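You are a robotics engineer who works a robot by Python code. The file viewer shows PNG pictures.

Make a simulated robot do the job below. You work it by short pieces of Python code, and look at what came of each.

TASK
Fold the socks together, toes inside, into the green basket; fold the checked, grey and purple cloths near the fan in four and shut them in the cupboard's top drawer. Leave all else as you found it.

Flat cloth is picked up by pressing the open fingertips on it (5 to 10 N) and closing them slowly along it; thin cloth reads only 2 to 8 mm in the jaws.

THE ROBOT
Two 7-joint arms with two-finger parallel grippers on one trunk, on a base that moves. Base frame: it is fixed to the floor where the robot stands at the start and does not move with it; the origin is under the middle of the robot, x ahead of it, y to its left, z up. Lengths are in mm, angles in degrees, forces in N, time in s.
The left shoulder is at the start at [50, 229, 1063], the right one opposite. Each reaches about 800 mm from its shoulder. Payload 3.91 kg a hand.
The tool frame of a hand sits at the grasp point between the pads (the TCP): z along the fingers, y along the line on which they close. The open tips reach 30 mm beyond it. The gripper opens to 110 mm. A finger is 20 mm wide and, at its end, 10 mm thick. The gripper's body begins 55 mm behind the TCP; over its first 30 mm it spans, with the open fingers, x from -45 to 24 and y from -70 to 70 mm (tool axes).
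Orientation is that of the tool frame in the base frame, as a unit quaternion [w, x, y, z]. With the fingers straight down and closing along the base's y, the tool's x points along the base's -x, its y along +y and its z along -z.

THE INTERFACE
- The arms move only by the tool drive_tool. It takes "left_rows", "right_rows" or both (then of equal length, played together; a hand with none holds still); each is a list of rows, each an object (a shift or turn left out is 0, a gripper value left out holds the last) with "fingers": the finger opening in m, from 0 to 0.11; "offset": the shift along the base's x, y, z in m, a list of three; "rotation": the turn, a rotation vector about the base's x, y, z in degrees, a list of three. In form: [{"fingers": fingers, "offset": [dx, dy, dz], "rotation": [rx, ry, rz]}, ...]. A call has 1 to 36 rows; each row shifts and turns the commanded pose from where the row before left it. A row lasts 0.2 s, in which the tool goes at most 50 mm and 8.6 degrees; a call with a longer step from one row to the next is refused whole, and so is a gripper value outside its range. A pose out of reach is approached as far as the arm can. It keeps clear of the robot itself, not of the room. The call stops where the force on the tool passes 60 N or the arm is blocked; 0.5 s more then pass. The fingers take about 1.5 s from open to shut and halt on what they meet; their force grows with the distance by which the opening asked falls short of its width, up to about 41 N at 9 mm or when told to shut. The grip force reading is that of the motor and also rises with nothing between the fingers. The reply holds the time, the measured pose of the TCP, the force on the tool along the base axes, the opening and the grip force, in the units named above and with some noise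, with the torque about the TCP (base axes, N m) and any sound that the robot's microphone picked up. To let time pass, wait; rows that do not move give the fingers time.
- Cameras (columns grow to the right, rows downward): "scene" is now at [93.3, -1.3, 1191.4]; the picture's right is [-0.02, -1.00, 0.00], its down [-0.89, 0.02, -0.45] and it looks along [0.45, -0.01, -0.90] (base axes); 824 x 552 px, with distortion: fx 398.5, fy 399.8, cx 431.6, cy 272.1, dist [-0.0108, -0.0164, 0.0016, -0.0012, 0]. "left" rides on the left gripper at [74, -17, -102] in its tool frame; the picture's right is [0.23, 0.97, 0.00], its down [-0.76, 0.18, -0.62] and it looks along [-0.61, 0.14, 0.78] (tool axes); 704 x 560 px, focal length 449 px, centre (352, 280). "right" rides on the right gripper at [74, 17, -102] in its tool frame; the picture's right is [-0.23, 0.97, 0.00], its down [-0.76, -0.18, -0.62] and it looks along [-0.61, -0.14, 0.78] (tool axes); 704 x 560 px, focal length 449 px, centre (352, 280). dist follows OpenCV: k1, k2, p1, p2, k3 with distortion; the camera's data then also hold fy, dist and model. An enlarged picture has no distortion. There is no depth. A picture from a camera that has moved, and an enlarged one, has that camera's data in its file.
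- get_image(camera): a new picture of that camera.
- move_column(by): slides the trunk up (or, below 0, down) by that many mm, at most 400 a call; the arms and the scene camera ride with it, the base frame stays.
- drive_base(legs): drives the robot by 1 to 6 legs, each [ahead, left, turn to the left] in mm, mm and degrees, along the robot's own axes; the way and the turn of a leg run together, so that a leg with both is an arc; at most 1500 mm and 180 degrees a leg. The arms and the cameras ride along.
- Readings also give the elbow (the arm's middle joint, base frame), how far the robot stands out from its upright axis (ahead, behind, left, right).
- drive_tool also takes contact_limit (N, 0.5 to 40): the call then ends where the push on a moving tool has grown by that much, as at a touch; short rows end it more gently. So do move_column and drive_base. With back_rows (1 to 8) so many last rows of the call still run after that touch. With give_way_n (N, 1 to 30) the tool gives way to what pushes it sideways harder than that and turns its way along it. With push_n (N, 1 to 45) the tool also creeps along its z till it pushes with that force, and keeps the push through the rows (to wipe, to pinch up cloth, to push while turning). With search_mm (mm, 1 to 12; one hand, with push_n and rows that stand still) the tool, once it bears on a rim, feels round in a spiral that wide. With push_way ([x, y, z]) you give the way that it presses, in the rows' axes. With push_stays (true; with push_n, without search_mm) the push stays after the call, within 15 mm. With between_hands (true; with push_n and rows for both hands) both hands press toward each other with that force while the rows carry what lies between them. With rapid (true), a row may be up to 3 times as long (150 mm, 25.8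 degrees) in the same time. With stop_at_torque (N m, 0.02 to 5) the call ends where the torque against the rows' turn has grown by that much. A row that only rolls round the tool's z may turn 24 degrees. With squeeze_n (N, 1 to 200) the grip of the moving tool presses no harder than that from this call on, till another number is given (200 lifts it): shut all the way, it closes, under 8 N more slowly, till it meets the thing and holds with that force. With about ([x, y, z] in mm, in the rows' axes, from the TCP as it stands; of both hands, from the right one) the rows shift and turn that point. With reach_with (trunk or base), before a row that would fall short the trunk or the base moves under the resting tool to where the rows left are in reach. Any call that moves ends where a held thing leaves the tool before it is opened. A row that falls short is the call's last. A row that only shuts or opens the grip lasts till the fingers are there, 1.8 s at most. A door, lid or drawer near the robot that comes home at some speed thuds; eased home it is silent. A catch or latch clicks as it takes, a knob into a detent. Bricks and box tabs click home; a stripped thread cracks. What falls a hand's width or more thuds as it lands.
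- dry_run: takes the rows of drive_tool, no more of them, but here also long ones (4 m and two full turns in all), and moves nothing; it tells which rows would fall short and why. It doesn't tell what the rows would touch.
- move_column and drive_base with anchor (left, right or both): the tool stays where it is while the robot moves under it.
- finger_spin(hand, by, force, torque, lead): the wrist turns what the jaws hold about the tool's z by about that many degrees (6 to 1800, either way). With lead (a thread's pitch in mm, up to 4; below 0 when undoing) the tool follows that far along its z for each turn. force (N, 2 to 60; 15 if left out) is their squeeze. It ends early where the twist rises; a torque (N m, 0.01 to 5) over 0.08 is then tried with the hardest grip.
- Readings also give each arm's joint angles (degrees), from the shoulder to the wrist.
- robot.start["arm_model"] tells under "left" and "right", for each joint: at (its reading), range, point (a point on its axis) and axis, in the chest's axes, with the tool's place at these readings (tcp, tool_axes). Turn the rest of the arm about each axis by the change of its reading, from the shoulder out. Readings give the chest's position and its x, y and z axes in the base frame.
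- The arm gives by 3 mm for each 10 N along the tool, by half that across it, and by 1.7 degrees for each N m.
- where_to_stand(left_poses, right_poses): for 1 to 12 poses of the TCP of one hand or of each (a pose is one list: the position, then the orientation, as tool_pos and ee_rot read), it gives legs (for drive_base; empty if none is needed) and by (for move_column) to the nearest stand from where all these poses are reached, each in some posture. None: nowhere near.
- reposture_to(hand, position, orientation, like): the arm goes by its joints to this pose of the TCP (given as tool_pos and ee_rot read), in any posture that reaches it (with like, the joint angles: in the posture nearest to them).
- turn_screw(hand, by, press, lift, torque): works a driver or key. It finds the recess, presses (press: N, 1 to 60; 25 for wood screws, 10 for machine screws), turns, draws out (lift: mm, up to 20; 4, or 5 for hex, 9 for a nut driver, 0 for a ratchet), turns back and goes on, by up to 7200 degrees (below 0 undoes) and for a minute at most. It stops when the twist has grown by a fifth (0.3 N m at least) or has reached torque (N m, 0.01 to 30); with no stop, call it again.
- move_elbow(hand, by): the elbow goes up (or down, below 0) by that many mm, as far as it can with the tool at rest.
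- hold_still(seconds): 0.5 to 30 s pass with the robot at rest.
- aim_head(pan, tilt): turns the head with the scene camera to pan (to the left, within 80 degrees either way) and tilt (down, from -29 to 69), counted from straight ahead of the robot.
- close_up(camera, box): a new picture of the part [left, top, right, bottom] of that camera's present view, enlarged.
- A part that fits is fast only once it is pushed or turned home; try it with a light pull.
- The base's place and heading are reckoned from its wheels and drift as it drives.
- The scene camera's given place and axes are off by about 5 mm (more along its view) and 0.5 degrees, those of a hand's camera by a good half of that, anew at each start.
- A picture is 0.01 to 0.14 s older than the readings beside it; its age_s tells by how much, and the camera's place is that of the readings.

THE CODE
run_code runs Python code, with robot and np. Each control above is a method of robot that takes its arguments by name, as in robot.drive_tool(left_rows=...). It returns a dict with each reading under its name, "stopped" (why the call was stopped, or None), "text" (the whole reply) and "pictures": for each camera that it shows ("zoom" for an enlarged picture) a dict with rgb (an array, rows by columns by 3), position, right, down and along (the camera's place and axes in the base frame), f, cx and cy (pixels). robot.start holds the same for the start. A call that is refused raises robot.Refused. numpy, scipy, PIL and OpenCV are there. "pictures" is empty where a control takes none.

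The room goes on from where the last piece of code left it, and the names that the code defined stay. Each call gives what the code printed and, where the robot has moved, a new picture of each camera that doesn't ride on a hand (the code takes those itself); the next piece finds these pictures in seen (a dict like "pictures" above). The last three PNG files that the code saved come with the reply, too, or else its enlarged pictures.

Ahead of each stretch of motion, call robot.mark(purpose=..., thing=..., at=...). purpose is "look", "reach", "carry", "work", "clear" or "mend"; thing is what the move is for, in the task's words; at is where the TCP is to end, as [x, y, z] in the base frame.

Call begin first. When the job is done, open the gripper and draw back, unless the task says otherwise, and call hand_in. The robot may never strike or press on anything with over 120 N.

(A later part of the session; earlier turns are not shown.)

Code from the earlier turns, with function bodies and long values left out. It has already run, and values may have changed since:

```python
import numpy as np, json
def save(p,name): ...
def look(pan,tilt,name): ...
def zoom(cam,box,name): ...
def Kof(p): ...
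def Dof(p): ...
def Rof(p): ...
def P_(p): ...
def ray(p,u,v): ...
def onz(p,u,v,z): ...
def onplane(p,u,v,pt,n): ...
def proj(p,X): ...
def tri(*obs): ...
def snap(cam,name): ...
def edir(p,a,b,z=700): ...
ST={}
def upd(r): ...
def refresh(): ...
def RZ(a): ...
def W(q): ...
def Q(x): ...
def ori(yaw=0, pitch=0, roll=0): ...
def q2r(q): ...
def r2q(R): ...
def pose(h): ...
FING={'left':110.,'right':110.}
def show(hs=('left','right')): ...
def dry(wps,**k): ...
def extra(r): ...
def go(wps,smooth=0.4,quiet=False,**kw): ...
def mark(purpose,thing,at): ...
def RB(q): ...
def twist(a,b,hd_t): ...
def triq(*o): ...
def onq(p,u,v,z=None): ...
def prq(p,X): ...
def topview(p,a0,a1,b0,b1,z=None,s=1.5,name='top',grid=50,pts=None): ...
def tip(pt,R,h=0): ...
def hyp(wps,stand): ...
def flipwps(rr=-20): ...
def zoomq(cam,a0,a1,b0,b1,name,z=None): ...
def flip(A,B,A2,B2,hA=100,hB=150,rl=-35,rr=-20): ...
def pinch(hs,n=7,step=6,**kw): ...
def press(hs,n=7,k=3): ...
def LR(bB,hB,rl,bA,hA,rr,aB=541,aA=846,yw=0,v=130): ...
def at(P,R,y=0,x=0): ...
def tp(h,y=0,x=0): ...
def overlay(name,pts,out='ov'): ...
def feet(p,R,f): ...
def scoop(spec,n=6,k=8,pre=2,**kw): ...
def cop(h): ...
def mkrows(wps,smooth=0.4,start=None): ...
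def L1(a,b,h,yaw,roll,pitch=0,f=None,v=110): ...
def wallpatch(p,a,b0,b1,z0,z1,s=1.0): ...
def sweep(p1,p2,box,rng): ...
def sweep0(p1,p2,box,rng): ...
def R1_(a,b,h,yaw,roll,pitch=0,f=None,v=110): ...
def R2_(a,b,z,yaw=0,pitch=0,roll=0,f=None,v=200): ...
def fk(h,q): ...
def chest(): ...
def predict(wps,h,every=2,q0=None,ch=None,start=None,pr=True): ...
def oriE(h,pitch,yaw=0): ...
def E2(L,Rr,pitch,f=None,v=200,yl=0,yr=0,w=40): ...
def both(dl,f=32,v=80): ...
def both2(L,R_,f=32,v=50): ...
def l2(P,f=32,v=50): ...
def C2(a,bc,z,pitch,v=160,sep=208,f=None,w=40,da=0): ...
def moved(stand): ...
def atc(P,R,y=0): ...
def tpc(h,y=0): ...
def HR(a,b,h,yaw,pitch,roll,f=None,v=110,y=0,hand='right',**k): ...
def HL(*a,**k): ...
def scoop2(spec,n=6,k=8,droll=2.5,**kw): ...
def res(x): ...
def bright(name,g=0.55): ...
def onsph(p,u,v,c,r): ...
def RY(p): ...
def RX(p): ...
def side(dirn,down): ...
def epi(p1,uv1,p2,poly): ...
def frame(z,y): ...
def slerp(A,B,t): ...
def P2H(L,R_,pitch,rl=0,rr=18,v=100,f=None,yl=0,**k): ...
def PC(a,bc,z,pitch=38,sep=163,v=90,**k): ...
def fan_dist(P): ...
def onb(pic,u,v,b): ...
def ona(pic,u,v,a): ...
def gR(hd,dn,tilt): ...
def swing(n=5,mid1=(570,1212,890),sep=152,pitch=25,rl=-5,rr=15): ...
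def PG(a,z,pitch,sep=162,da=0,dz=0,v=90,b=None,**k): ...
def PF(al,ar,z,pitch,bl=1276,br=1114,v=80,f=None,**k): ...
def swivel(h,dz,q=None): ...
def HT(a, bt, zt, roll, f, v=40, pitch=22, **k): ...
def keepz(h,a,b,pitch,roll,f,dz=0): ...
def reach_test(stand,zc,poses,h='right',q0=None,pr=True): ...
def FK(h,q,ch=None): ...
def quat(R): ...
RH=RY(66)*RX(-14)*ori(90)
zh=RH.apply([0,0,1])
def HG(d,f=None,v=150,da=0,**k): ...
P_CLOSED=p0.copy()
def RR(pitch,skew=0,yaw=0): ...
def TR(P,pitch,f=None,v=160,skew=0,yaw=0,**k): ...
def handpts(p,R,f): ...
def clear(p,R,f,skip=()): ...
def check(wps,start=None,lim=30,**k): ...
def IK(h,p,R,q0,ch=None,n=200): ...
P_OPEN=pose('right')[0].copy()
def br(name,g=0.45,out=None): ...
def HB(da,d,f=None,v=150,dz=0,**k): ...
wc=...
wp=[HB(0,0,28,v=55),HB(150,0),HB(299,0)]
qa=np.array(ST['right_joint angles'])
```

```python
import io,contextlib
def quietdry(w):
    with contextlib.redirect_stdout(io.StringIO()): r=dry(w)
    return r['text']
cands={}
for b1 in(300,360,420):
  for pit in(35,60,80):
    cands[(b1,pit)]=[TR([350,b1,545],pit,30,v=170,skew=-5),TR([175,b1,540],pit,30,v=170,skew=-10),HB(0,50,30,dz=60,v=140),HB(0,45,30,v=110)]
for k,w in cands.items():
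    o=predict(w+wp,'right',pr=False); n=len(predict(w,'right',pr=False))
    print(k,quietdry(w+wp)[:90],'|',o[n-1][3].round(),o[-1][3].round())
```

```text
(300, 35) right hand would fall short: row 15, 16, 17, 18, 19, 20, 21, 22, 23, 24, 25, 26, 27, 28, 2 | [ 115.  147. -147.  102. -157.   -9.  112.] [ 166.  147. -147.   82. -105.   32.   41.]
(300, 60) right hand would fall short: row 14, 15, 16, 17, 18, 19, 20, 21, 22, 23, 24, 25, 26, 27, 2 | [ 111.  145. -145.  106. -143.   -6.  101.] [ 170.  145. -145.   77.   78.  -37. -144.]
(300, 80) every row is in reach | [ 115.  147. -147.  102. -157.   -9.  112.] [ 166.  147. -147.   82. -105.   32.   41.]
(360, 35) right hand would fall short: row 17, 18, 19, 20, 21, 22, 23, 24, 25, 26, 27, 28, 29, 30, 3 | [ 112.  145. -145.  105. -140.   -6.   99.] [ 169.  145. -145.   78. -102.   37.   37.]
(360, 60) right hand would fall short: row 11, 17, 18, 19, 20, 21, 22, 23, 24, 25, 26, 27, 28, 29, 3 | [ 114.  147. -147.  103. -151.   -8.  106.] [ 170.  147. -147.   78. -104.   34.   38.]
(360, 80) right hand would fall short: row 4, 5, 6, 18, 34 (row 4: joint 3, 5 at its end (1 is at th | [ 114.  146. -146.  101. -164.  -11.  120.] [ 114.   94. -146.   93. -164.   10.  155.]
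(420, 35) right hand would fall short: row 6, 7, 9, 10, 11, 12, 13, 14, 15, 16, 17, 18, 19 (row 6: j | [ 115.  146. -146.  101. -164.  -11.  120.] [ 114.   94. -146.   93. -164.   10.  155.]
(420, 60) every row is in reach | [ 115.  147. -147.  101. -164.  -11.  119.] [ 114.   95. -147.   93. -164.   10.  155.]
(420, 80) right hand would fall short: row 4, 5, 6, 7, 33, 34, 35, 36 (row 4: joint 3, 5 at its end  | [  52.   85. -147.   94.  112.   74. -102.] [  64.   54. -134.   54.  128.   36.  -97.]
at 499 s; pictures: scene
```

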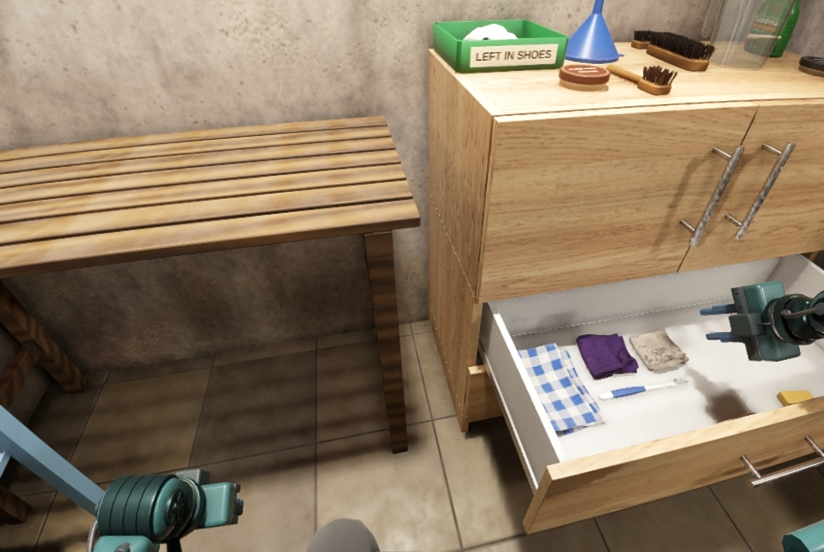

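```python
def family(q,h='right',sgn=1,n=900,every=60):
    q=np.array(q,float); P0,R0,pts,ax=fk(h,q); prev=None; out=[]
    for it in range(n):
        P,Rr,pts,ax=fk(h,q); J=np.r_[np.cross(ax,P-pts).T/300,ax.T]; nv=np.linalg.svd(J)[2][-1]
        if prev is None: nv=nv*np.sign(nv[0])*sgn
        elif nv@prev<0: nv=-nv
        prev=nv; e=np.r_[(P0-P)/300,(R0*Rr.inv()).as_rotvec()]; q=q+nv*0.4+np.degrees(np.linalg.pinv(J)@e)
        if it%every==0: out.append(q.copy()); print(q.round(),FK(h,q)[2][3].round())
    return out
fam=family(qa,sgn=-1)
```

```text
[ 103.   87. -138.   83.  -67.   14.   69.] [ 12. 294. 804.]
[  86.   87. -121.   83.  -70.   15.   70.] [  9. 294. 799.]
[  70.   88. -103.   83.  -71.   15.   71.] [  7. 294. 796.]
[ 53.  88. -86.  83. -73.  16.  72.] [  5. 294. 793.]
[ 37.  88. -69.  83. -74.  17.  73.] [  3. 294. 790.]
[ 21.  87. -51.  83. -76.  18.  74.] [  1. 294. 786.]
[  5.  86. -34.  83. -79.  19.  75.] [ -3. 295. 780.]
[-10.  83. -16.  83. -84.  22.  76.] [-10. 296. 766.]
[-16.  74.   0.  83. -94.  31.  77.] [-25. 304. 726.]
[ -12.   62.   11.   83. -105.   44.   73.] [-33. 327. 670.]
[  -6.   50.   21.   83. -116.   56.   67.] [-24. 360. 617.]
[   2.   39.   30.   83. -127.   67.   59.] [  1. 401. 577.]
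[  10.   29.   40.   83. -138.   77.   50.] [ 40. 444. 552.]
[  20.   20.   50.   83. -150.   84.   40.] [ 85. 483. 547.]
[  30.   13.   61.   83. -163.   89.   29.] [133. 515. 558.]
at 499 s; pictures: none, as the robot has not moved
```

```python
for tips,pitch in[([385,255,560],50),([400,255,550],45)]:
  pT,RT,_=TR(tips,pitch,skew=-3)['right']
  for q0 in([5,86,-34,100,-79,0,75],[-12,80,-10,100,-85,10,75],[-25,95,-10,100,-85,0,75]):
    q,e=IK('right',pT,RT,q0); m={};zs=[]
    for t in np.linspace(0,1,17):
        P,R,pts=FK('right',qa+(q-qa)*t); c=clear(P,R,31); zs.append((P+R.apply([0,0,30])).round())
        for k,v in c.items(): m[k]=min(m.get(k,1e9),v)
    print('target',tips,q.round(),round(e,4),FK('right',q)[2][3].round(),{k:v for k,v in m.items() if v<60},zs[4],zs[8],zs[12])
    w=[TR([175,265,545],62,30,v=170,skew=-12),HB(0,50,30,dz=60,v=140),HB(0,45,30,v=110)]+wp
    o=predict(w,'right',pr=False,q0=q,start={'right':[pT,RT,31]}); print('    ',[x[3].round().tolist() for x in o[::6]],o[-1][3].round())
```

```text
target [385, 255, 560] [  6. 107. -45.  99. -71.   0.  83.] 0.0 [-16. 302. 888.] {'front': 18} [378. 249. 467.] [359. 232. 489.] [360. 226. 527.]
     [[6.0, 108.0, -48.0, 100.0, -71.0, -3.0, 83.0], [8.0, 119.0, -90.0, 120.0, -75.0, -54.0, 81.0], [8.0, 91.0, -101.0, 99.0, -72.0, -72.0, 76.0], [14.0, 84.0, -95.0, 89.0, -69.0, -60.0, 75.0], [30.0, 71.0, -85.0, 72.0, -63.0, -35.0, 65.0]] [ 39.  59. -83.  54. -68. -23.  68.]
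target [385, 255, 560] [  6. 107. -45.  99. -75.   1.  87.] 0.0 [-17. 302. 888.] {'front': 18} [378. 248. 466.] [359. 231. 489.] [360. 226. 526.]
     [[5.0, 109.0, -47.0, 100.0, -75.0, -3.0, 88.0], [4.0, 119.0, -87.0, 120.0, -74.0, -56.0, 81.0], [3.0, 91.0, -97.0, 99.0, -72.0, -72.0, 76.0], [10.0, 84.0, -91.0, 89.0, -70.0, -60.0, 75.0], [27.0, 71.0, -81.0, 72.0, -64.0, -34.0, 65.0]] [ 37.  58. -79.  54. -69. -22.  67.]
target [385, 255, 560] [ -6. 111. -39.  99. -89.  -6. 106.] 0.0 [  4. 309. 909.] {'front': 4} [365. 235. 462.] [339. 206. 489.] [345. 202. 533.]
     [[-5.0, 112.0, -42.0, 100.0, -81.0, -8.0, 98.0], [-3.0, 120.0, -83.0, 120.0, -73.0, -59.0, 82.0], [-3.0, 91.0, -90.0, 99.0, -72.0, -72.0, 76.0], [4.0, 84.0, -84.0, 89.0, -70.0, -59.0, 75.0], [23.0, 70.0, -74.0, 72.0, -65.0, -32.0, 63.0]] [ 33.  58. -72.  54. -71. -20.  65.]
target [400, 255, 550] [ -3. 104. -32.  94. -81.  10.  92.] 0.0 [ -2. 299. 874.] {'front': 25, 'hnd': 48} [381. 247. 467.] [366. 229. 488.] [371. 224. 522.]
     [[-4.0, 107.0, -35.0, 96.0, -82.0, 5.0, 95.0], [-9.0, 122.0, -77.0, 120.0, -70.0, -57.0, 84.0], [-9.0, 93.0, -85.0, 102.0, -72.0, -73.0, 76.0], [-3.0, 84.0, -80.0, 90.0, -71.0, -62.0, 76.0], [15.0, 73.0, -69.0, 77.0, -66.0, -35.0, 64.0]] [ 31.  57. -67.  54. -73. -18.  63.]
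target [400, 255, 550] [ -9. 106. -29.  94. -74.   7.  88.] 0.0 [  7. 303. 885.] {'front': 17, 'hnd': 48} [375. 242. 465.] [357. 219. 489.] [364. 214. 526.]
     [[-8.0, 108.0, -33.0, 96.0, -73.0, 3.0, 89.0], [-4.0, 121.0, -79.0, 120.0, -71.0, -55.0, 83.0], [-4.0, 93.0, -90.0, 102.0, -72.0, -73.0, 76.0], [1.0, 84.0, -85.0, 90.0, -71.0, -63.0, 76.0], [19.0, 73.0, -74.0, 77.0, -65.0, -36.0, 65.0]] [ 33.  58. -72.  54. -71. -20.  65.]
target [400, 255, 550] [ -8. 106. -30.  94. -75.   7.  89.] 0.0 [  5. 302. 884.] {'front': 18, 'hnd': 48} [376. 242. 466.] [358. 220. 489.] [365. 215. 525.]
     [[-7.0, 108.0, -33.0, 96.0, -74.0, 3.0, 90.0], [-5.0, 121.0, -79.0, 120.0, -71.0, -55.0, 83.0], [-5.0, 93.0, -89.0, 102.0, -72.0, -73.0, 76.0], [0.0, 84.0, -84.0, 90.0, -71.0, -62.0, 76.0], [18.0, 73.0, -73.0, 77.0, -66.0, -36.0, 64.0]] [ 33.  58. -71.  54. -71. -20.  64.]
at 499 s; pictures: none, as the robot has not moved
```

```python
pC,RC=pose('right')
for qt in(fam[5],fam[6]):
    dev=max(np.linalg.norm(FK('right',qa+(qt-qa)*t)[0]-FK('right',qa)[0]) for t in np.linspace(0,1,11)); print(qt.round(),'dev',round(dev,1))
    o=predict(wc+wp,'right',pr=False,q0=qt); print('    ',[x[3].round().tolist() for x in o[::4]],o[-1][3].round())
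    check(wc,lim=45,q0=qt)
```

```text
[ 21.  87. -51.  83. -76.  18.  74.] dev 9.5
     [[19.0, 90.0, -52.0, 86.0, -75.0, 14.0, 74.0], [8.0, 116.0, -67.0, 111.0, -70.0, -24.0, 82.0], [9.0, 117.0, -94.0, 119.0, -75.0, -58.0, 79.0], [9.0, 95.0, -101.0, 104.0, -73.0, -72.0, 76.0], [10.0, 86.0, -100.0, 93.0, -71.0, -69.0, 77.0], [17.0, 83.0, -95.0, 88.0, -68.0, -56.0, 74.0], [28.0, 74.0, -88.0, 77.0, -64.0, -39.0, 67.0], [39.0, 60.0, -85.0, 56.0, -66.0, -24.0, 67.0]] [ 40.  59. -84.  54. -67. -23.  68.]
{'front': (39, 2), 'bar': (14, 15)}
[  5.  86. -34.  83. -79.  19.  75.] dev 15.4
     [[2.0, 90.0, -35.0, 86.0, -75.0, 14.0, 74.0], [31.0, 113.0, -80.0, 111.0, -66.0, -15.0, 71.0], [33.0, 119.0, -108.0, 119.0, -80.0, -47.0, 76.0], [34.0, 97.0, -125.0, 104.0, -75.0, -69.0, 75.0], [34.0, 85.0, -126.0, 93.0, -69.0, -71.0, 77.0], [41.0, 82.0, -121.0, 88.0, -66.0, -59.0, 75.0], [49.0, 73.0, -115.0, 77.0, -59.0, -44.0, 71.0], [54.0, 59.0, -112.0, 56.0, -58.0, -32.0, 75.0]] [  54.   57. -112.   54.  -59.  -31.   76.]
{'front': (39, 2), 'bar': (14, 15)}
at 499 s; pictures: none, as the robot has not moved
```

```python
mark('reach',"top drawer's handle, to shut it",P_OPEN)
r=upd(robot.reposture_to(hand='right',position=[float(x) for x in W(pC+[0,0,12])],orientation=quat(RC),like=fam[5].tolist()));extra(r);show(['right'])
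t=quietdry(wc+wp);print(t);check(wc,lim=45)
if 'every row' in t:
    go(wc); snap('right','j3r'); overlay('j3r',[[177,315.5,384.5],[216,295,385]],'ov'); zoom('scene',[700,410,824,510],'j3z')
```

```text
right p [379.  249.7 504.5] z [0.67, 0.0, -0.74] y [-0.74, -0.0, -0.67] w 30.8 gf 0.1 F [0.4 0.2 0.5] elb [ -3.  293.5 798.9] q [73.3, 89.0, -104.2, 84.3, -74.3, 17.8, 73.9]
robot [-76.7 831.9] 0.4 chest z 810.4 t 502.0 stopped None
right hand would fall short: row 13, 14, 15, 16, 18, 19, 20, 21, 22, 23, 24, 25, 26, 27, 28, 29, 30 (row 13: joint 2, 3 at its end (1 is at the shoulder); short by 4.0 mm and 0.0 degrees; another posture of the arm reaches the last pose; with reach_with the robot looks for a place from which the rows are in reach)
{'front': (39, 6), 'bar': (14, 15)}
at 502 s; pictures: scene
```

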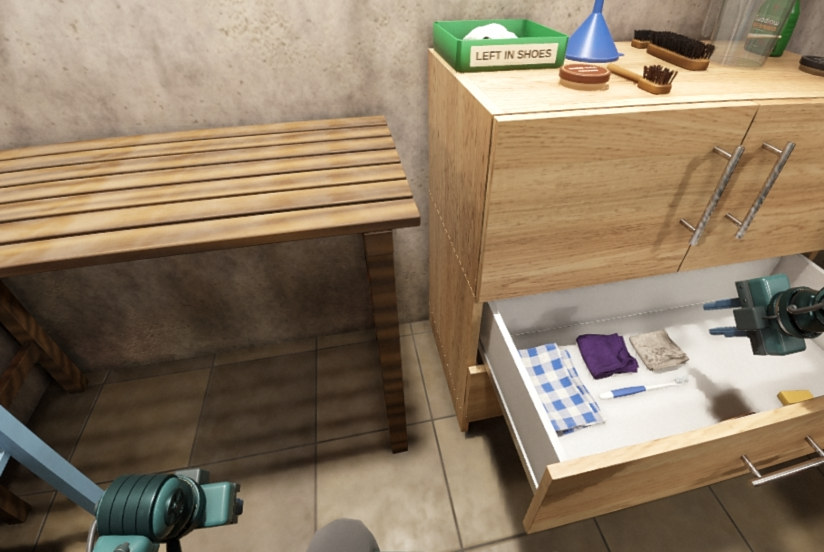

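```python
qa=np.array(ST['right_joint angles'])
fam=family(qa,sgn=-1,n=600,every=50)
print(robot.start['arm_model']['right'].keys())
for b1 in(255,300,360):
  for pit in(45,60,80):
    w=[TR([335,b1,545],pit,30,v=170,skew=-5),TR([175,max(b1,265),540],max(pit,55),30,v=170,skew=-10),HB(0,50,30,dz=60,v=140),HB(0,45,30,v=110)]
    o=predict(w+wp,'right',pr=False); n=len(predict(w,'right',pr=False))
    print(b1,pit,quietdry(w+wp)[:70],'|',o[n-1][3].round(),o[-1][3].round())
```

```text
[  73.   89. -104.   84.  -74.   18.   74.] [  0. 294. 799.]
[ 59.  89. -90.  84. -75.  18.  74.] [ -0. 294. 798.]
[ 45.  89. -75.  84. -75.  18.  74.] [ -1. 294. 796.]
[ 31.  89. -61.  84. -76.  19.  75.] [ -2. 294. 795.]
[ 17.  89. -47.  84. -76.  19.  75.] [ -3. 294. 794.]
[  3.  88. -32.  84. -77.  20.  75.] [ -4. 294. 791.]
[-10.  87. -18.  84. -80.  21.  76.] [ -7. 294. 785.]
[-19.  82.  -3.  84. -86.  26.  78.] [-17. 296. 764.]
[-18.  73.   6.  84. -96.  35.  77.] [-31. 306. 719.]
[ -13.   62.   14.   84. -106.   46.   74.] [-34. 326. 671.]
[  -7.   52.   21.   84. -115.   56.   69.] [-26. 353. 626.]
[  -0.   43.   28.   84. -124.   66.   63.] [ -6. 386. 589.]
dict_keys(['at', 'range', 'point', 'axis', 'slides', 'tcp', 'tool_axes'])
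255 45 right hand would fall short: row 13, 14, 15, 16, 18, 19, 20, 21, 22, 2 | [ 115.  147. -147.  103. -153.   -9.  108.] [ 170.  147. -147.   78. -104.   34.   37.]
255 60 right hand would fall short: row 13, 14, 15, 16, 17, 18, 19, 20, 21, 2 | [ 115.  147. -147.  103. -154.   -9.  109.] [ 166.  147. -147.   83.   75.  -32. -139.]
255 80 every row is in reach | [ 120.  147. -147.   96.  -10.   15.  -37.] [ 166.  147. -147.   82. -105.   32.   41.]
300 45 right hand would fall short: row 14, 15, 16, 17, 18, 19, 20, 21, 22, 2 | [ 114.  147. -146.  102. -158.   -9.  114.] [ 166.  147. -146.   82. -104.   33.   41.]
300 60 right hand would fall short: row 14, 15, 16, 17, 18, 19, 20, 21, 22, 2 | [ 116.  147. -147.  101. -164.  -11.  119.] [ 114.   95. -147.   93. -164.   10.  155.]
300 80 every row is in reach | [  52.   85. -147.   95.  -68.  -74.   78.] [  64.   54. -134.   54.  -51.  -36.   83.]
360 45 right hand would fall short: row 12, 14, 18, 19, 20, 21, 22, 23, 24, 2 | [ 114.  147. -146.  102. -164.  -10.  120.] [ 113.   94. -146.   93. -164.   10.  155.]
360 60 right hand would fall short: row 10, 11, 17, 18, 19, 20, 21, 22, 23, 2 | [ 115.  147. -146.  101. -164.  -10.  120.] [ 114.   94. -146.   93. -164.   10.  155.]
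360 80 right hand would fall short: row 4, 5, 6, 18, 19, 20, 21, 22, 23, 24,  | [ 114.  147. -147.  102. -157.  -11.  113.] [ 166.  147. -147.   82. -105.   32.   41.]
at 502 s; pictures: scene
```

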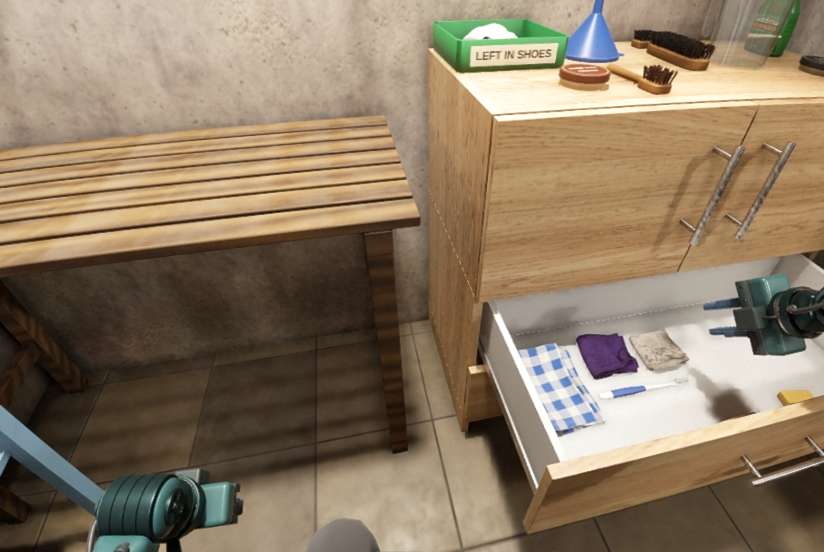

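```python
for qt in(fam[5],fam[6],(fam[6]+fam[7])/2,fam[7],fam[8]):
    o=predict(wc+wp,'right',pr=False,q0=qt); print(qt.round(),FK('right',qt)[2][3].round(),'\n    ',[x[3].round().astype(int).tolist() for x in o[2::5]],o[-1][3].round())
```

```text
[  3.  88. -32.  84. -77.  20.  75.] [ -4. 294. 791.] 
     [[20, 105, -63, 101, -57, -3, 64], [37, 121, -105, 120, -80, -38, 76], [40, 97, -129, 104, -75, -68, 75], [40, 84, -131, 92, -68, -70, 78], [50, 78, -123, 84, -62, -52, 73], [57, 62, -118, 62, -56, -35, 75]] [  57.   57. -118.   54.  -57.  -32.   78.]
[-10.  87. -18.  84. -80.  21.  76.] [ -7. 294. 785.] 
     [[22, 105, -64, 101, -49, -2, 55], [55, 125, -114, 120, -83, -28, 73], [59, 100, -145, 104, -78, -64, 74], [53, 82, -146, 92, -67, -72, 79], [62, 75, -140, 84, -59, -56, 76], [65, 58, -135, 62, -51, -40, 80]] [  64.   54. -134.   54.  -52.  -36.   83.]
[-14.  85. -10.  84. -83.  23.  77.] [-11. 295. 775.] 
     [[23, 105, -65, 101, -46, -2, 53], [61, 127, -117, 120, -84, -24, 72], [61, 100, -147, 104, -78, -64, 74], [53, 82, -146, 92, -66, -72, 79], [62, 75, -140, 84, -59, -56, 76], [65, 58, -135, 62, -51, -40, 80]] [  64.   54. -134.   54.  -52.  -36.   83.]
[-19.  82.  -3.  84. -86.  26.  78.] [-17. 296. 764.] 
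     [[-51, 64, 42, 101, -106, 32, 84], [-66, 28, 57, 120, -96, 24, 57], [-48, 11, 50, 104, -74, 30, 10], [-38, 12, 46, 92, -74, 30, 2], [-25, 26, 29, 84, -90, 16, 24], [4, 31, 15, 61, -106, 14, 36]] [  12.   30.   12.   54. -103.   14.   30.]
[-18.  73.   6.  84. -96.  35.  77.] [-31. 306. 719.] 
     [[-44, 61, 40, 101, -108, 37, 82], [-63, 27, 57, 120, -97, 27, 57], [-47, 10, 51, 104, -75, 31, 10], [-37, 12, 47, 92, -75, 31, 3], [-24, 25, 31, 84, -91, 18, 24], [5, 29, 17, 61, -107, 16, 34]] [  12.   29.   14.   54. -104.   15.   29.]
at 502 s; pictures: none, as the robot has not moved
```

```python
for b1,pit,z1 in[(300,80,580),(290,76,575),(310,84,585),(280,80,580),(320,78,578),(300,72,570)]:
    w=[TR([385,(250+b1)/2,z1-10],(pit+42)/2+5,30,v=170,skew=-2),TR([330,b1,z1],pit,30,v=170,skew=-5),TR([170,b1,z1-10],pit,30,v=170,skew=-10),HB(0,50,30,dz=60,v=140),HB(0,45,30,v=110)]
    o=predict(w+wp,'right',pr=False); n=len(predict(w,'right',pr=False))
    print(b1,pit,z1,quietdry(w+wp)[:70],'|',o[n-1][3].round(),o[-1][3].round()); check(w,lim=40)
```

```text
300 80 580 right hand would fall short: row 17, 18, 19, 21, 22, 23, 24, 25, 26, 2 | [ 114.  147. -147.  103. -151.   -9.  107.] [ 170.  147. -147.   78. -104.   34.   38.]
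{'front': (39, 6), 'bar': (14, 18)}
290 76 575 right hand would fall short: row 16, 17, 18, 19, 20, 21, 22, 23, 24, 2 | [ 112.  146. -145.  105. -143.   -6.  102.] [ 170.  146. -145.   78.   78.  -37. -143.]
{'bar': (14, 18)}
310 84 585 right hand would fall short: row 17, 18, 19, 20, 21, 22, 23, 24, 25, 2 | [ 114.  147. -146.  103. -156.   -9.  112.] [ 166.  147. -146.   82. -104.   33.   41.]
{'front': (39, 7), 'bar': (14, 19)}
280 80 580 every row is in reach | [  90.  130. -146.  108. -103.  -23.   77.] [ 140.  131. -146.   99. -111.   22.   73.]
{'front': (39, 6), 'bar': (14, 18)}
320 78 578 right hand would fall short: row 17, 18, 19, 21, 22, 23, 24, 25, 26, 2 | [ 114.  146. -147.  103. -149.   -8.  105.] [ 169.  146. -147.   79. -104.   34.   38.]
{'bar': (14, 18)}
300 72 570 right hand would fall short: row 16, 17, 18, 20, 21, 22, 23, 24, 25, 2 | [ 114.  146. -147.  103. -148.   -8.  105.] [ 169.  146. -147.   79. -104.   34.   38.]
{'bar': (14, 17)}
at 502 s; pictures: scene
```

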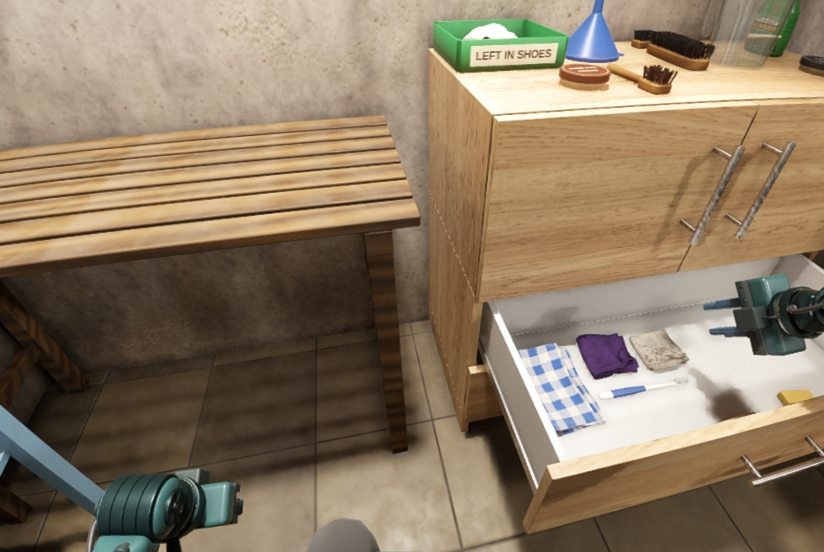

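```python
pT,RT,_=HB(0,55,30,dz=10)['right']
qT,e=IK('right',pT,RT,[-30,85,-50,92,-76,-65,78]);print('target',qT.round(),e,FK('right',qT)[2][3].round())
for tips,pit in[([170,270,545],62),([200,265,560],58),([150,280,540],62)]:
    w=[TR([345,255,545],50,30,v=170,skew=-4),TR(tips,pit,30,v=170,skew=-12)]
    o=predict(w,'right',pr=False);q1=o[-1][3];print(tips,quietdry(w)[:60],q1.round(),o[-1][1].round());check(w,lim=45)
    for t in np.linspace(0,1,9):
        P,R,pts=FK('right',q1+(qT-q1)*t); c=clear(P,R,31); print('  ',round(t,2),'tip',(P+R.apply([0,0,30])).round(),'elb',pts[3].round(),'z',R.apply([0,0,1]).round(1),{k:v for k,v in c.items() if v<50})
```

```text
target [-38.  90. -57.  99. -72. -74.  76.] 2.67962446282031e-16 [-22. 293. 792.]
[170, 270, 545] every row is in reach [  88.  143. -125.  122. -136.   -4.  109.] [-260.  401.  805.]
{'front': (39, 6)}
   0.0 tip [170. 270. 545.] elb [-260.  401.  805.] z [ 0.9 -0.2 -0.5] {}
   0.12 tip [176. 256. 566.] elb [-228.  375.  865.] z [ 0.9 -0.2 -0.5] {}
   0.25 tip [197. 256. 575.] elb [-180.  352.  906.] z [ 0.9 -0.1 -0.5] {}
   0.38 tip [222. 266. 568.] elb [-126.  332.  924.] z [ 0.9  0.  -0.5] {}
   0.5 tip [242. 281. 547.] elb [-74. 317. 920.] z [ 0.9  0.1 -0.5] {'front': 39}
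   0.62 tip [249. 294. 514.] elb [-34. 305. 897.] z [ 0.9  0.1 -0.4] {'front': 8}
   0.75 tip [239. 298. 476.] elb [-11. 297. 863.] z [ 0.9  0.  -0.4] {'front': -5}
   0.88 tip [206. 289. 438.] elb [ -7. 293. 825.] z [ 0.9 -0.1 -0.4] {'front': -3, 'bar': 22}
   1.0 tip [148. 266. 407.] elb [-22. 293. 792.] z [ 0.9 -0.2 -0.4] {'bar': 26}
[200, 265, 560] every row is in reach [  87.  138. -118.  123. -133.    6.  112.] [-241.  380.  811.]
{}
   0.0 tip [200. 265. 560.] elb [-241.  380.  811.] z [ 0.8 -0.2 -0.5] {}
   0.12 tip [209. 263. 570.] elb [-208.  359.  864.] z [ 0.8 -0.1 -0.5] {}
   0.25 tip [227. 270. 569.] elb [-163.  340.  900.] z [ 0.8 -0.  -0.5] {}
   0.38 tip [246. 284. 557.] elb [-113.  324.  914.] z [ 0.9  0.  -0.5] {}
   0.5 tip [259. 299. 534.] elb [-67. 312. 909.] z [ 0.9  0.1 -0.5] {'front': 29}
   0.62 tip [260. 308. 502.] elb [-31. 302. 888.] z [ 0.9  0.1 -0.5] {'front': 4}
   0.75 tip [244. 308. 467.] elb [-11. 296. 857.] z [ 0.9  0.1 -0.4] {'front': 0}
   0.88 tip [208. 293. 433.] elb [ -8. 293. 822.] z [ 0.9 -0.1 -0.4] {'front': -5, 'bar': 17}
   1.0 tip [148. 266. 407.] elb [-22. 293. 792.] z [ 0.9 -0.2 -0.4] {'bar': 26}
[150, 280, 540] every row is in reach [  87.  146. -127.  123. -137.   -7.  108.] [-271.  415.  812.]
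{'front': (37, 6)}
   0.0 tip [150. 280. 540.] elb [-271.  415.  812.] z [ 0.9 -0.2 -0.5] {}
   0.12 tip [156. 261. 563.] elb [-236.  385.  873.] z [ 0.9 -0.2 -0.5] {}
   0.25 tip [178. 257. 575.] elb [-186.  359.  914.] z [ 0.9 -0.1 -0.5] {}
   0.38 tip [207. 265. 571.] elb [-130.  337.  932.] z [ 0.9 -0.  -0.5] {}
   0.5 tip [231. 279. 550.] elb [-76. 320. 927.] z [ 0.9  0.1 -0.5] {'front': 42}
   0.62 tip [242. 292. 518.] elb [-34. 307. 903.] z [ 0.9  0.1 -0.4] {'front': 10}
   0.75 tip [235. 297. 479.] elb [-10. 298. 867.] z [ 0.9  0.  -0.4] {'front': -9}
   0.88 tip [205. 289. 439.] elb [ -6. 293. 827.] z [ 0.9 -0.1 -0.4] {'front': -1, 'bar': 23}
   1.0 tip [148. 266. 407.] elb [-22. 293. 792.] z [ 0.9 -0.2 -0.4] {'bar': 26}
at 502 s; pictures: scene
```

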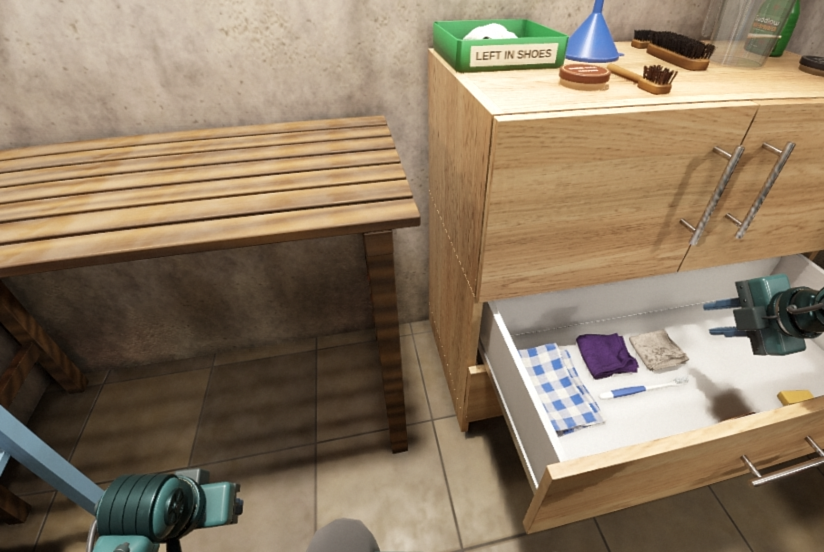

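```python
for z1 in(575,600):
  w=[TR([375,255,z1],48,30,v=170,skew=-3)]
  o=predict(w,'right',pr=False);q1=o[-1][3];print(z1,quietdry(w)[:60],q1.round(),o[-1][1].round());check(w,lim=45)
  for q0 in([-2,123,-90,123,-76,-64,83],[20,123,-100,123,-76,-50,80]):
    pT,RT,_=TR([165,270,555],62,skew=-12)['right'];qT,e=IK('right',pT,RT,q0);print(' target',qT.round(),FK('right',qT)[2][3].round())
    for t in np.linspace(0,1,7):
        P,R,pts=FK('right',q1+(qT-q1)*t); c=clear(P,R,31); print('    ',round(t,2),'tip',(P+R.apply([0,0,30])).round(),'elb',pts[3].round(),{k:v for k,v in c.items() if v<60})
    o=predict(wc[2:]+wp,'right',pr=False,q0=qT,start={'right':[pT,RT,30]}); print('    ',[x[3].round().astype(int).tolist() for x in o[2::5]])
  # elbow-up variant
  q2=swivel('right',90,q1);print(' elbow up',q2.round(),FK('right',q2)[2][3].round())
  o=predict(wc[1:]+wp,'right',pr=False,q0=q2,start={'right':[*w[0]['right']]}); print('    ',[x[3].round().astype(int).tolist() for x in o[2::5]])
```

```text
575 every row is in reach [ 78. 103. -96. 101. -95.  23.  92.] [-71. 296. 819.]
{}
 target [ -2. 122. -90. 123. -75. -64.  83.] [-18. 329. 956.]
     0.0 tip [375. 255. 575.] elb [-71. 296. 819.] {}
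     0.17 tip [344. 267. 544.] elb [-83. 299. 837.] {}
     0.33 tip [308. 275. 525.] elb [-88. 303. 861.] {'front': 40}
     0.5 tip [269. 278. 518.] elb [-84. 308. 888.] {'front': 25}
     0.67 tip [232. 278. 522.] elb [-71. 314. 915.] {'front': 16}
     0.83 tip [196. 274. 534.] elb [-49. 321. 938.] {'front': 40}
     1.0 tip [165. 270. 555.] elb [-18. 329. 956.] {}
     [[-1, 110, -92, 116, -74, -69, 78], [0, 88, -92, 96, -72, -71, 76], [7, 84, -87, 89, -70, -59, 75], [21, 74, -78, 77, -65, -37, 65], [35, 58, -75, 54, -70, -21, 65]]
 target [  20.  123. -101.  123.  -80.  -53.   80.] [-78. 332. 952.]
     0.0 tip [375. 255. 575.] elb [-71. 296. 819.] {}
     0.17 tip [345. 266. 547.] elb [-86. 299. 833.] {}
     0.33 tip [310. 275. 529.] elb [-96. 304. 853.] {'front': 43}
     0.5 tip [273. 279. 521.] elb [-101.  309.  875.] {'front': 29}
     0.67 tip [236. 279. 524.] elb [-100.  316.  901.] {'front': 18}
     0.83 tip [199. 276. 535.] elb [-93. 323. 927.] {'front': 39}
     1.0 tip [165. 270. 555.] elb [-78. 332. 952.] {}
     [[22, 111, -108, 116, -77, -61, 76], [21, 88, -114, 96, -71, -72, 77], [27, 84, -110, 89, -68, -61, 76], [39, 74, -102, 77, -61, -41, 69], [47, 59, -98, 54, -63, -27, 72]]
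 elbow up [  7. 111. -46. 101. -47.   3.  61.] [-21. 308. 908.]
     [[34, 114, -77, 111, -54, -7, 60], [56, 123, -122, 119, -86, -36, 73], [54, 91, -147, 99, -72, -71, 76], [54, 81, -145, 90, -65, -69, 79], [64, 72, -138, 81, -57, -52, 76], [65, 55, -134, 56, -51, -37, 82]]
600 every row is in reach [ 79. 104. -93. 102. -93.  28.  91.] [-78. 297. 820.]
{}
 target [ -2. 122. -90. 123. -75. -64.  83.] [-18. 329. 956.]
     0.0 tip [375. 255. 600.] elb [-78. 297. 820.] {}
     0.17 tip [348. 268. 564.] elb [-89. 301. 839.] {}
     0.33 tip [314. 276. 540.] elb [-92. 305. 863.] {'front': 52}
     0.5 tip [276. 279. 527.] elb [-87. 309. 890.] {'front': 34}
     0.67 tip [237. 279. 526.] elb [-73. 315. 916.] {'front': 21}
     0.83 tip [199. 275. 536.] elb [-50. 322. 939.] {'front': 39}
     1.0 tip [165. 270. 555.] elb [-18. 329. 956.] {}
     [[-1, 110, -92, 116, -74, -69, 78], [0, 88, -92, 96, -72, -71, 76], [7, 84, -87, 89, -70, -59, 75], [21, 74, -78, 77, -65, -37, 65], [35, 58, -75, 54, -70, -21, 65]]
 target [  20.  123. -101.  123.  -80.  -53.   80.] [-78. 332. 952.]
     0.0 tip [375. 255. 600.] elb [-78. 297. 820.] {}
     0.17 tip [349. 266. 567.] elb [-92. 301. 835.] {}
     0.33 tip [316. 275. 544.] elb [-101.  305.  854.] {'front': 55}
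     0.5 tip [279. 279. 531.] elb [-105.  310.  877.] {'front': 38}
     0.67 tip [241. 279. 529.] elb [-102.  317.  902.] {'front': 23}
     0.83 tip [202. 276. 537.] elb [-94. 324. 927.] {'front': 39}
     1.0 tip [165. 270. 555.] elb [-78. 332. 952.] {}
     [[22, 111, -108, 116, -77, -61, 76], [21, 88, -114, 96, -71, -72, 77], [27, 84, -110, 89, -68, -61, 76], [39, 74, -102, 77, -61, -41, 69], [47, 59, -98, 54, -63, -27, 72]]
 elbow up [ 17. 111. -50. 102. -67.   8.  80.] [-38. 309. 909.]
     [[23, 118, -69, 112, -68, -10, 79], [27, 117, -106, 119, -79, -51, 77], [27, 91, -120, 99, -72, -72, 76], [30, 84, -118, 90, -69, -66, 77], [42, 76, -109, 81, -62, -46, 71], [50, 60, -105, 56, -60, -30, 73]]
at 502 s; pictures: scene
```

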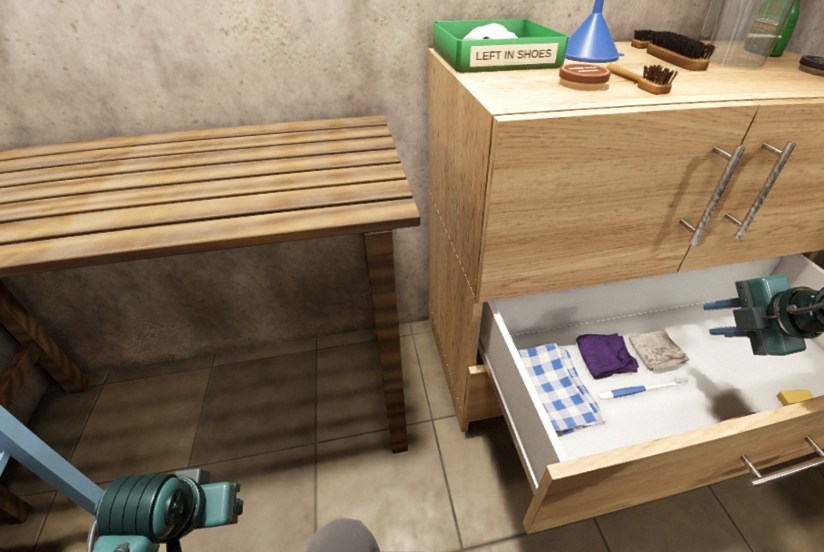

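```python
go([TR([370,255,565],50,30,v=150,skew=-3)])
r=upd(robot.move_elbow(hand='right',by=115));extra(r);show(['right'])
t=quietdry(wc[1:]+wp);print(t);check(wc[1:],lim=45);o=predict(wc[1:]+wp,'right',5)
```

```text
> right joints allow a turn about the tool's z of: [80.0, -260.0]
right p [347.2 256.1 584.7] z [0.77, -0.06, -0.64] y [-0.64, 0.0, -0.77] w 30.8 gf 0.0 F [ 0.3 -0.1  0.4] elb [-74.  296.1 821.7] q [74.3, 103.0, -97.1, 101.1, -97.7, 17.2, 95.4]
robot [-76.7 831.9] 0.4 chest z 810.4 t 503.4 stopped None
  > right hand out of reach, approached as far as the arm can: row 1
right p [348.  256.7 584.2] z [0.77, -0.06, -0.64] y [-0.64, -0.0, -0.77] w 30.8 gf 0.1 F [0.3 0.4 0.2] elb [-33.6 302.3 889. ] q [14.6, 107.5, -52.5, 101.0, -91.8, 1.2, 102.3]
robot [-76.7 831.9] 0.4 chest z 810.9 t 505.6 stopped None
every row is in reach
{'front': (44, 5), 'bar': (14, 14)}
r 0 tcp [339. 257. 583.] elb [-50. 301. 879.] wr [192. 269. 703.] q [  29.  107.  -65.  103. -105.    3.  112.] err 0
r 5 tcp [185. 269. 563.] elb [-230.  370.  805.] wr [ 23. 303. 657.] q [  89.  135. -122.  120. -148.    2.  126.] err 0
r 10 tcp [127. 272. 459.] elb [-258.  423.  714.] wr [-41. 318. 534.] q [ 109.  147. -145.  106. -152.  -13.  110.] err 0
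r 15 tcp [153. 264. 394.] elb [-243.  423.  683.] wr [-19. 312. 515.] q [ 117.  147. -147.  102. -158.   -8.  114.] err 42
r 20 tcp [265. 260. 387.] elb [-152.  423.  593.] wr [ 88. 267. 500.] q [ 146.  147. -147.   87.  -79.   20.   24.] err 41
r 25 tcp [410. 260. 387.] elb [-67. 423. 561.] wr [175. 249. 525.] q [ 166.  147. -147.   79. -100.   32.   36.] err 94
r 28 tcp [469. 260. 387.] elb [-67. 423. 561.] wr [182. 257. 539.] q [ 166.  147. -147.   82. -104.   33.   41.] err 140
at 506 s; pictures: scene
```

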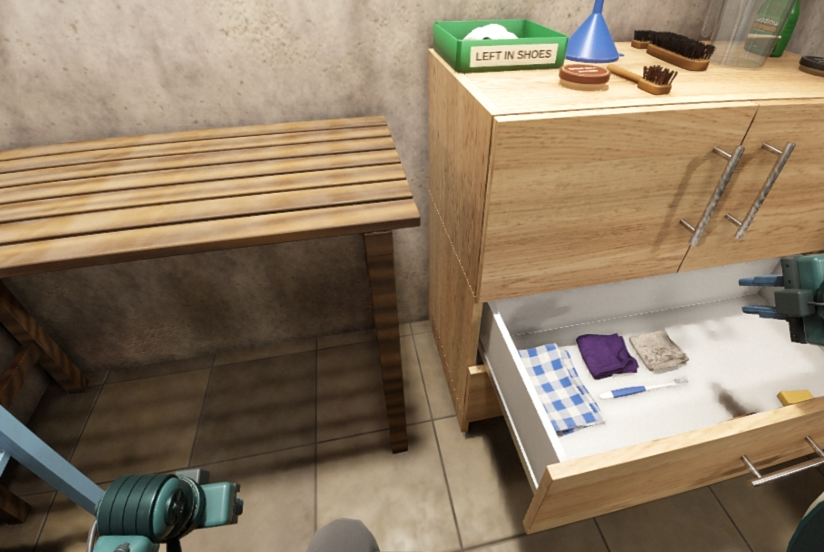

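```python
best=None
for pit,sk,z1,b1 in[(72,-5,565,260),(80,-5,575,260),(80,5,575,270),(72,10,565,275),(62,15,560,280),(85,-12,580,255)]:
    w=[TR([345,(255+b1)/2,z1],(50+pit)/2+8,30,v=150,skew=sk*0.7),TR([290,b1,z1],pit,30,v=170,skew=sk),TR([168,b1+8,z1-8],pit,30,v=170,skew=(sk-14)/2),HB(0,50,30,dz=60,v=140),HB(0,45,30,v=110)]
    o=predict(w+wp,'right',pr=False); n=len(predict(w,'right',pr=False))
    print(pit,sk,z1,quietdry(w+wp)[:50],'|',o[4][3].round(),o[n-1][3].round(),o[-1][3].round()); check(w,lim=35)
```

```text
72 -5 565 every row is in reach | [ 104.  124. -130.  109. -140.   -6.  120.] [ 113.  146. -145.  105. -149.   -6.  106.] [ 168.  147. -145.   80. -103.   36.   38.]
{'bar': (14, 16)}
80 -5 575 every row is in reach | [ 111.  125. -134.  107. -140.   -9.  117.] [ 114.  146. -147.  103. -149.   -8.  105.] [ 169.  146. -147.   79. -104.   34.   38.]
{'bar': (14, 16)}
80 5 575 every row is in reach | [ 15. 108. -76. 101. -97. -48. 102.] [  12.   87. -103.   94.  -71.  -70.   77.] [ 41.  59. -87.  54. -66. -24.  69.]
{'bar': (14, 17)}
72 10 565 every row is in reach | [   9.  110.  -72.  100. -104.  -48.  111.] [  10.   87. -102.   94.  -71.  -70.   77.] [ 40.  59. -85.  54. -67. -24.  68.]
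{'bar': (14, 16)}
62 15 560 every row is in reach | [ 104.  120. -124.   99.  -30.   29.   13.] [ 120.  147. -146.   96.  -14.   15.  -33.] [ 167.  147. -146.   82. -104.   33.   40.]
{'bar': (14, 16)}
85 -12 580 every row is in reach | [ 124.  130. -138.  109. -164.    0.  134.] [ 115.  147. -146.  101. -164.  -11.  120.] [ 114.   94. -146.   93. -164.   10.  155.]
{'bar': (14, 17)}
at 506 s; pictures: scene
```

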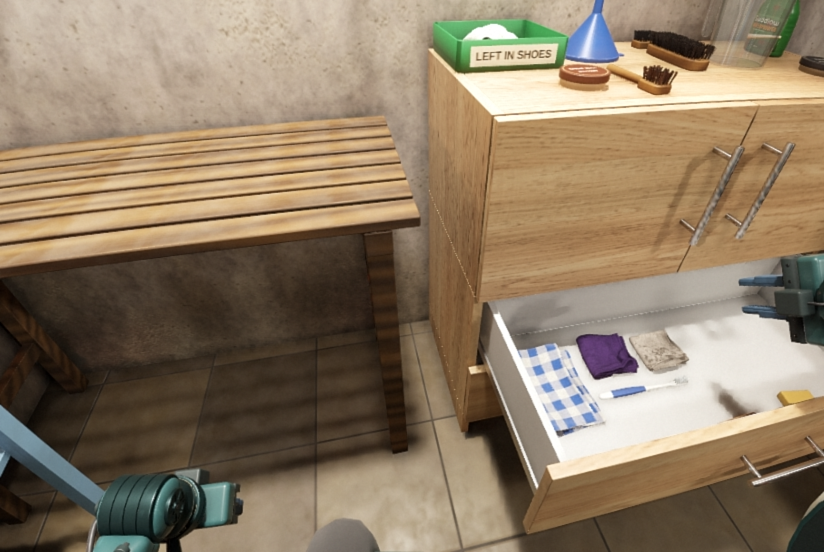

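```python
pit,sk,z1,b1=72,10,565,275
w=[TR([345,(255+b1)/2,z1],(50+pit)/2+8,30,v=150,skew=sk*0.7),TR([290,b1,z1],pit,30,v=170,skew=sk),TR([168,b1+8,z1-8],pit,30,v=170,skew=(sk-14)/2),HB(0,50,30,dz=60,v=140),HB(0,45,30,v=110)]
go(w[:3])
t=quietdry(w[3:]+wp);print(t)
if 'every row' in t and ST['right_joint angles'][0]<60:
    go(w[3:]); snap('right','j3r'); overlay('j3r',[[177,315.5,384.5],[216,295,385]],'ov'); zoom('scene',[700,410,824,510],'j3z')
```

```text
> right joints allow a turn about the tool's z of: [80.0, -260.0]
right p [138.6 284.6 567.1] z [0.95, -0.04, -0.31] y [-0.31, 0.0, -0.95] w 30.8 gf 0.0 F [0.6 0.2 0.3] elb [-38.3 314.7 925. ] q [5.3, 115.5, -96.4, 114.9, -90.5, -72.5, 89.9]
robot [-76.7 831.9] 0.4 chest z 810.9 t 508.1 stopped None
every row is in reach
  > right joints allow a turn about the tool's z of: [90.0, -240.0]
right p [130.9 270.8 403.9] z [0.89, -0.24, -0.39] y [-0.4, -0.0, -0.91] w 30.8 gf 0.0 F [0.2 0.1 0.6] elb [-24.6 294.1 777.9] q [5.7, 87.5, -98.2, 95.6, -72.1, -71.6, 76.3]
robot [-76.7 831.9] 0.4 chest z 810.9 t 510.2 stopped None
at 510 s; pictures: scene, j3r.png, ov.png, j3z.png
```

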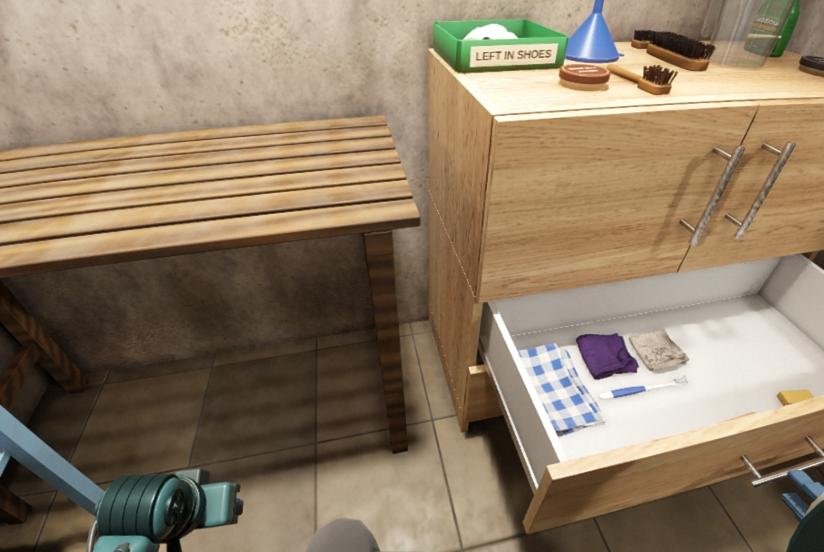

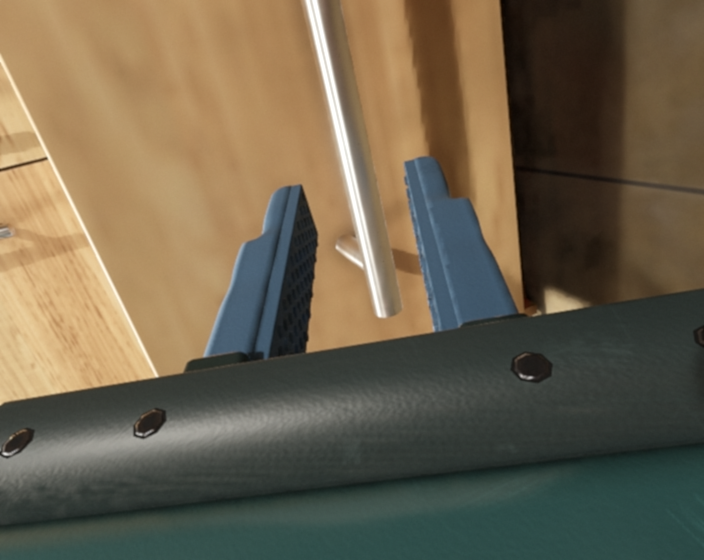

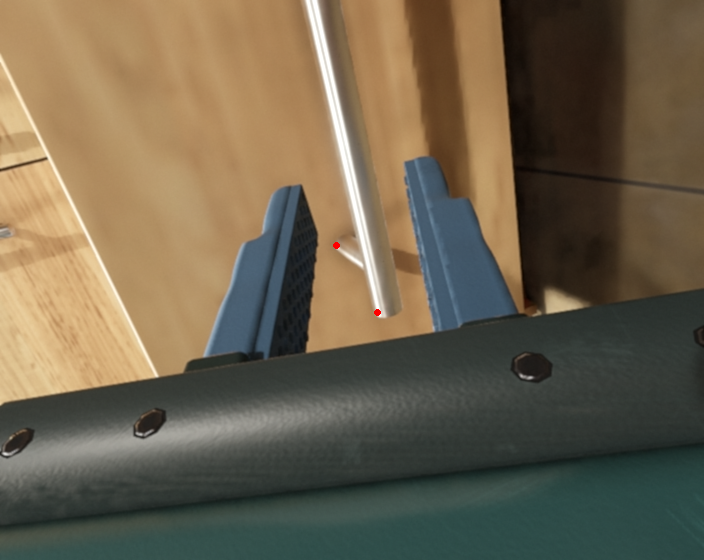

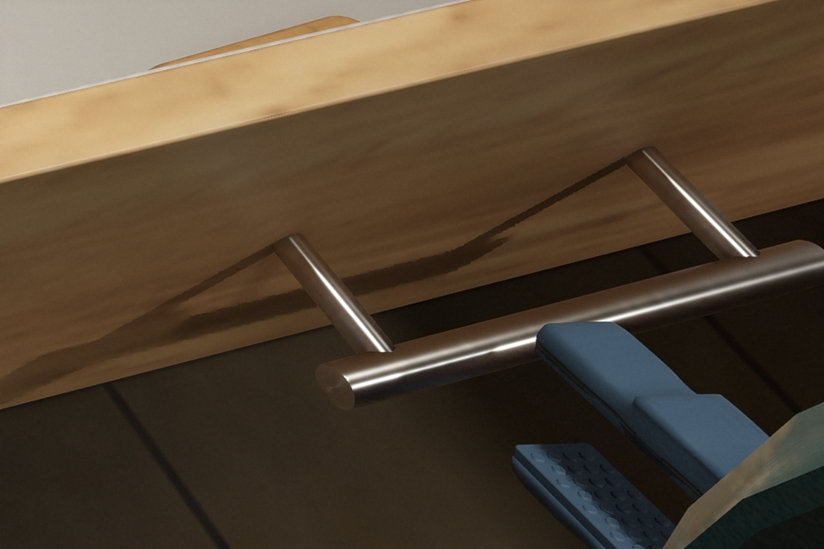

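```python
go([HB(-2,0,28,dz=-1.5,v=55)],quiet=True)
r=upd(robot.drive_tool(right_rows=[{'fingers':0.0}],squeeze_n=200));extra(r);FING['right']=0.;show(['right'])
p1=pose('right')[0].copy()
mark('work',"cupboard's top drawer, push shut",P_CLOSED)
go([{'right':(p1+[12,0,0],None,None),'v':30},{'right':(p1+[150,0,0.5],None,None),'v':75}],give_way_n=10)
zoom('scene',[470,230,824,480],'j4z')
p2=pose('right')[0].copy()
go([{'right':(p2+[126,0,0.5],None,None),'v':70}],give_way_n=10)
print('left to go',P_CLOSED[0]-pose('right')[0][0])
```

```text
> right joints allow a turn about the tool's z of: [90.0, -250.0]
  > right joints allow a turn about the tool's z of: [90.0, -250.0]
right p [168.1 260.2 386.6] z [0.88, -0.24, -0.4] y [-0.41, -0.0, -0.91] w 11.8 gf 41.5 F [1.3 1.7 2.8] elb [-19.9 295.9 762. ] q [8.7, 84.5, -94.9, 90.3, -70.8, -64.8, 76.3]
robot [-76.7 831.9] 0.4 chest z 810.9 t 512.6 stopped None
  > right joints allow a turn about the tool's z of: [100.0, -240.0]
right p [314.6 260.5 388.2] z [0.88, -0.24, -0.4] y [-0.41, -0.0, -0.91] w 11.8 gf 41.2 F [-5.2  2.1  6.6] elb [  7.8 304.7 729.9] q [21.1, 77.4, -83.5, 81.6, -64.9, -42.0, 66.9]
robot [-76.7 831.9] 0.3 chest z 810.9 t 515.9 stopped None
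  > right joints allow a turn about the tool's z of: [360.0, -250.0]
right p [441.6 260.7 389. ] z [0.88, -0.24, -0.4] y [-0.41, -0.0, -0.91] w 11.8 gf 41.1 F [-5.1  2.1  5.7] elb [ 65.7 337.1 678.9] q [33.1, 62.6, -77.0, 61.2, -65.1, -24.1, 62.2]
robot [-76.7 831.9] 0.4 chest z 810.9 t 518.7 stopped None
left to go 27.202845789874573
at 519 s; pictures: scene, j4z.png
```

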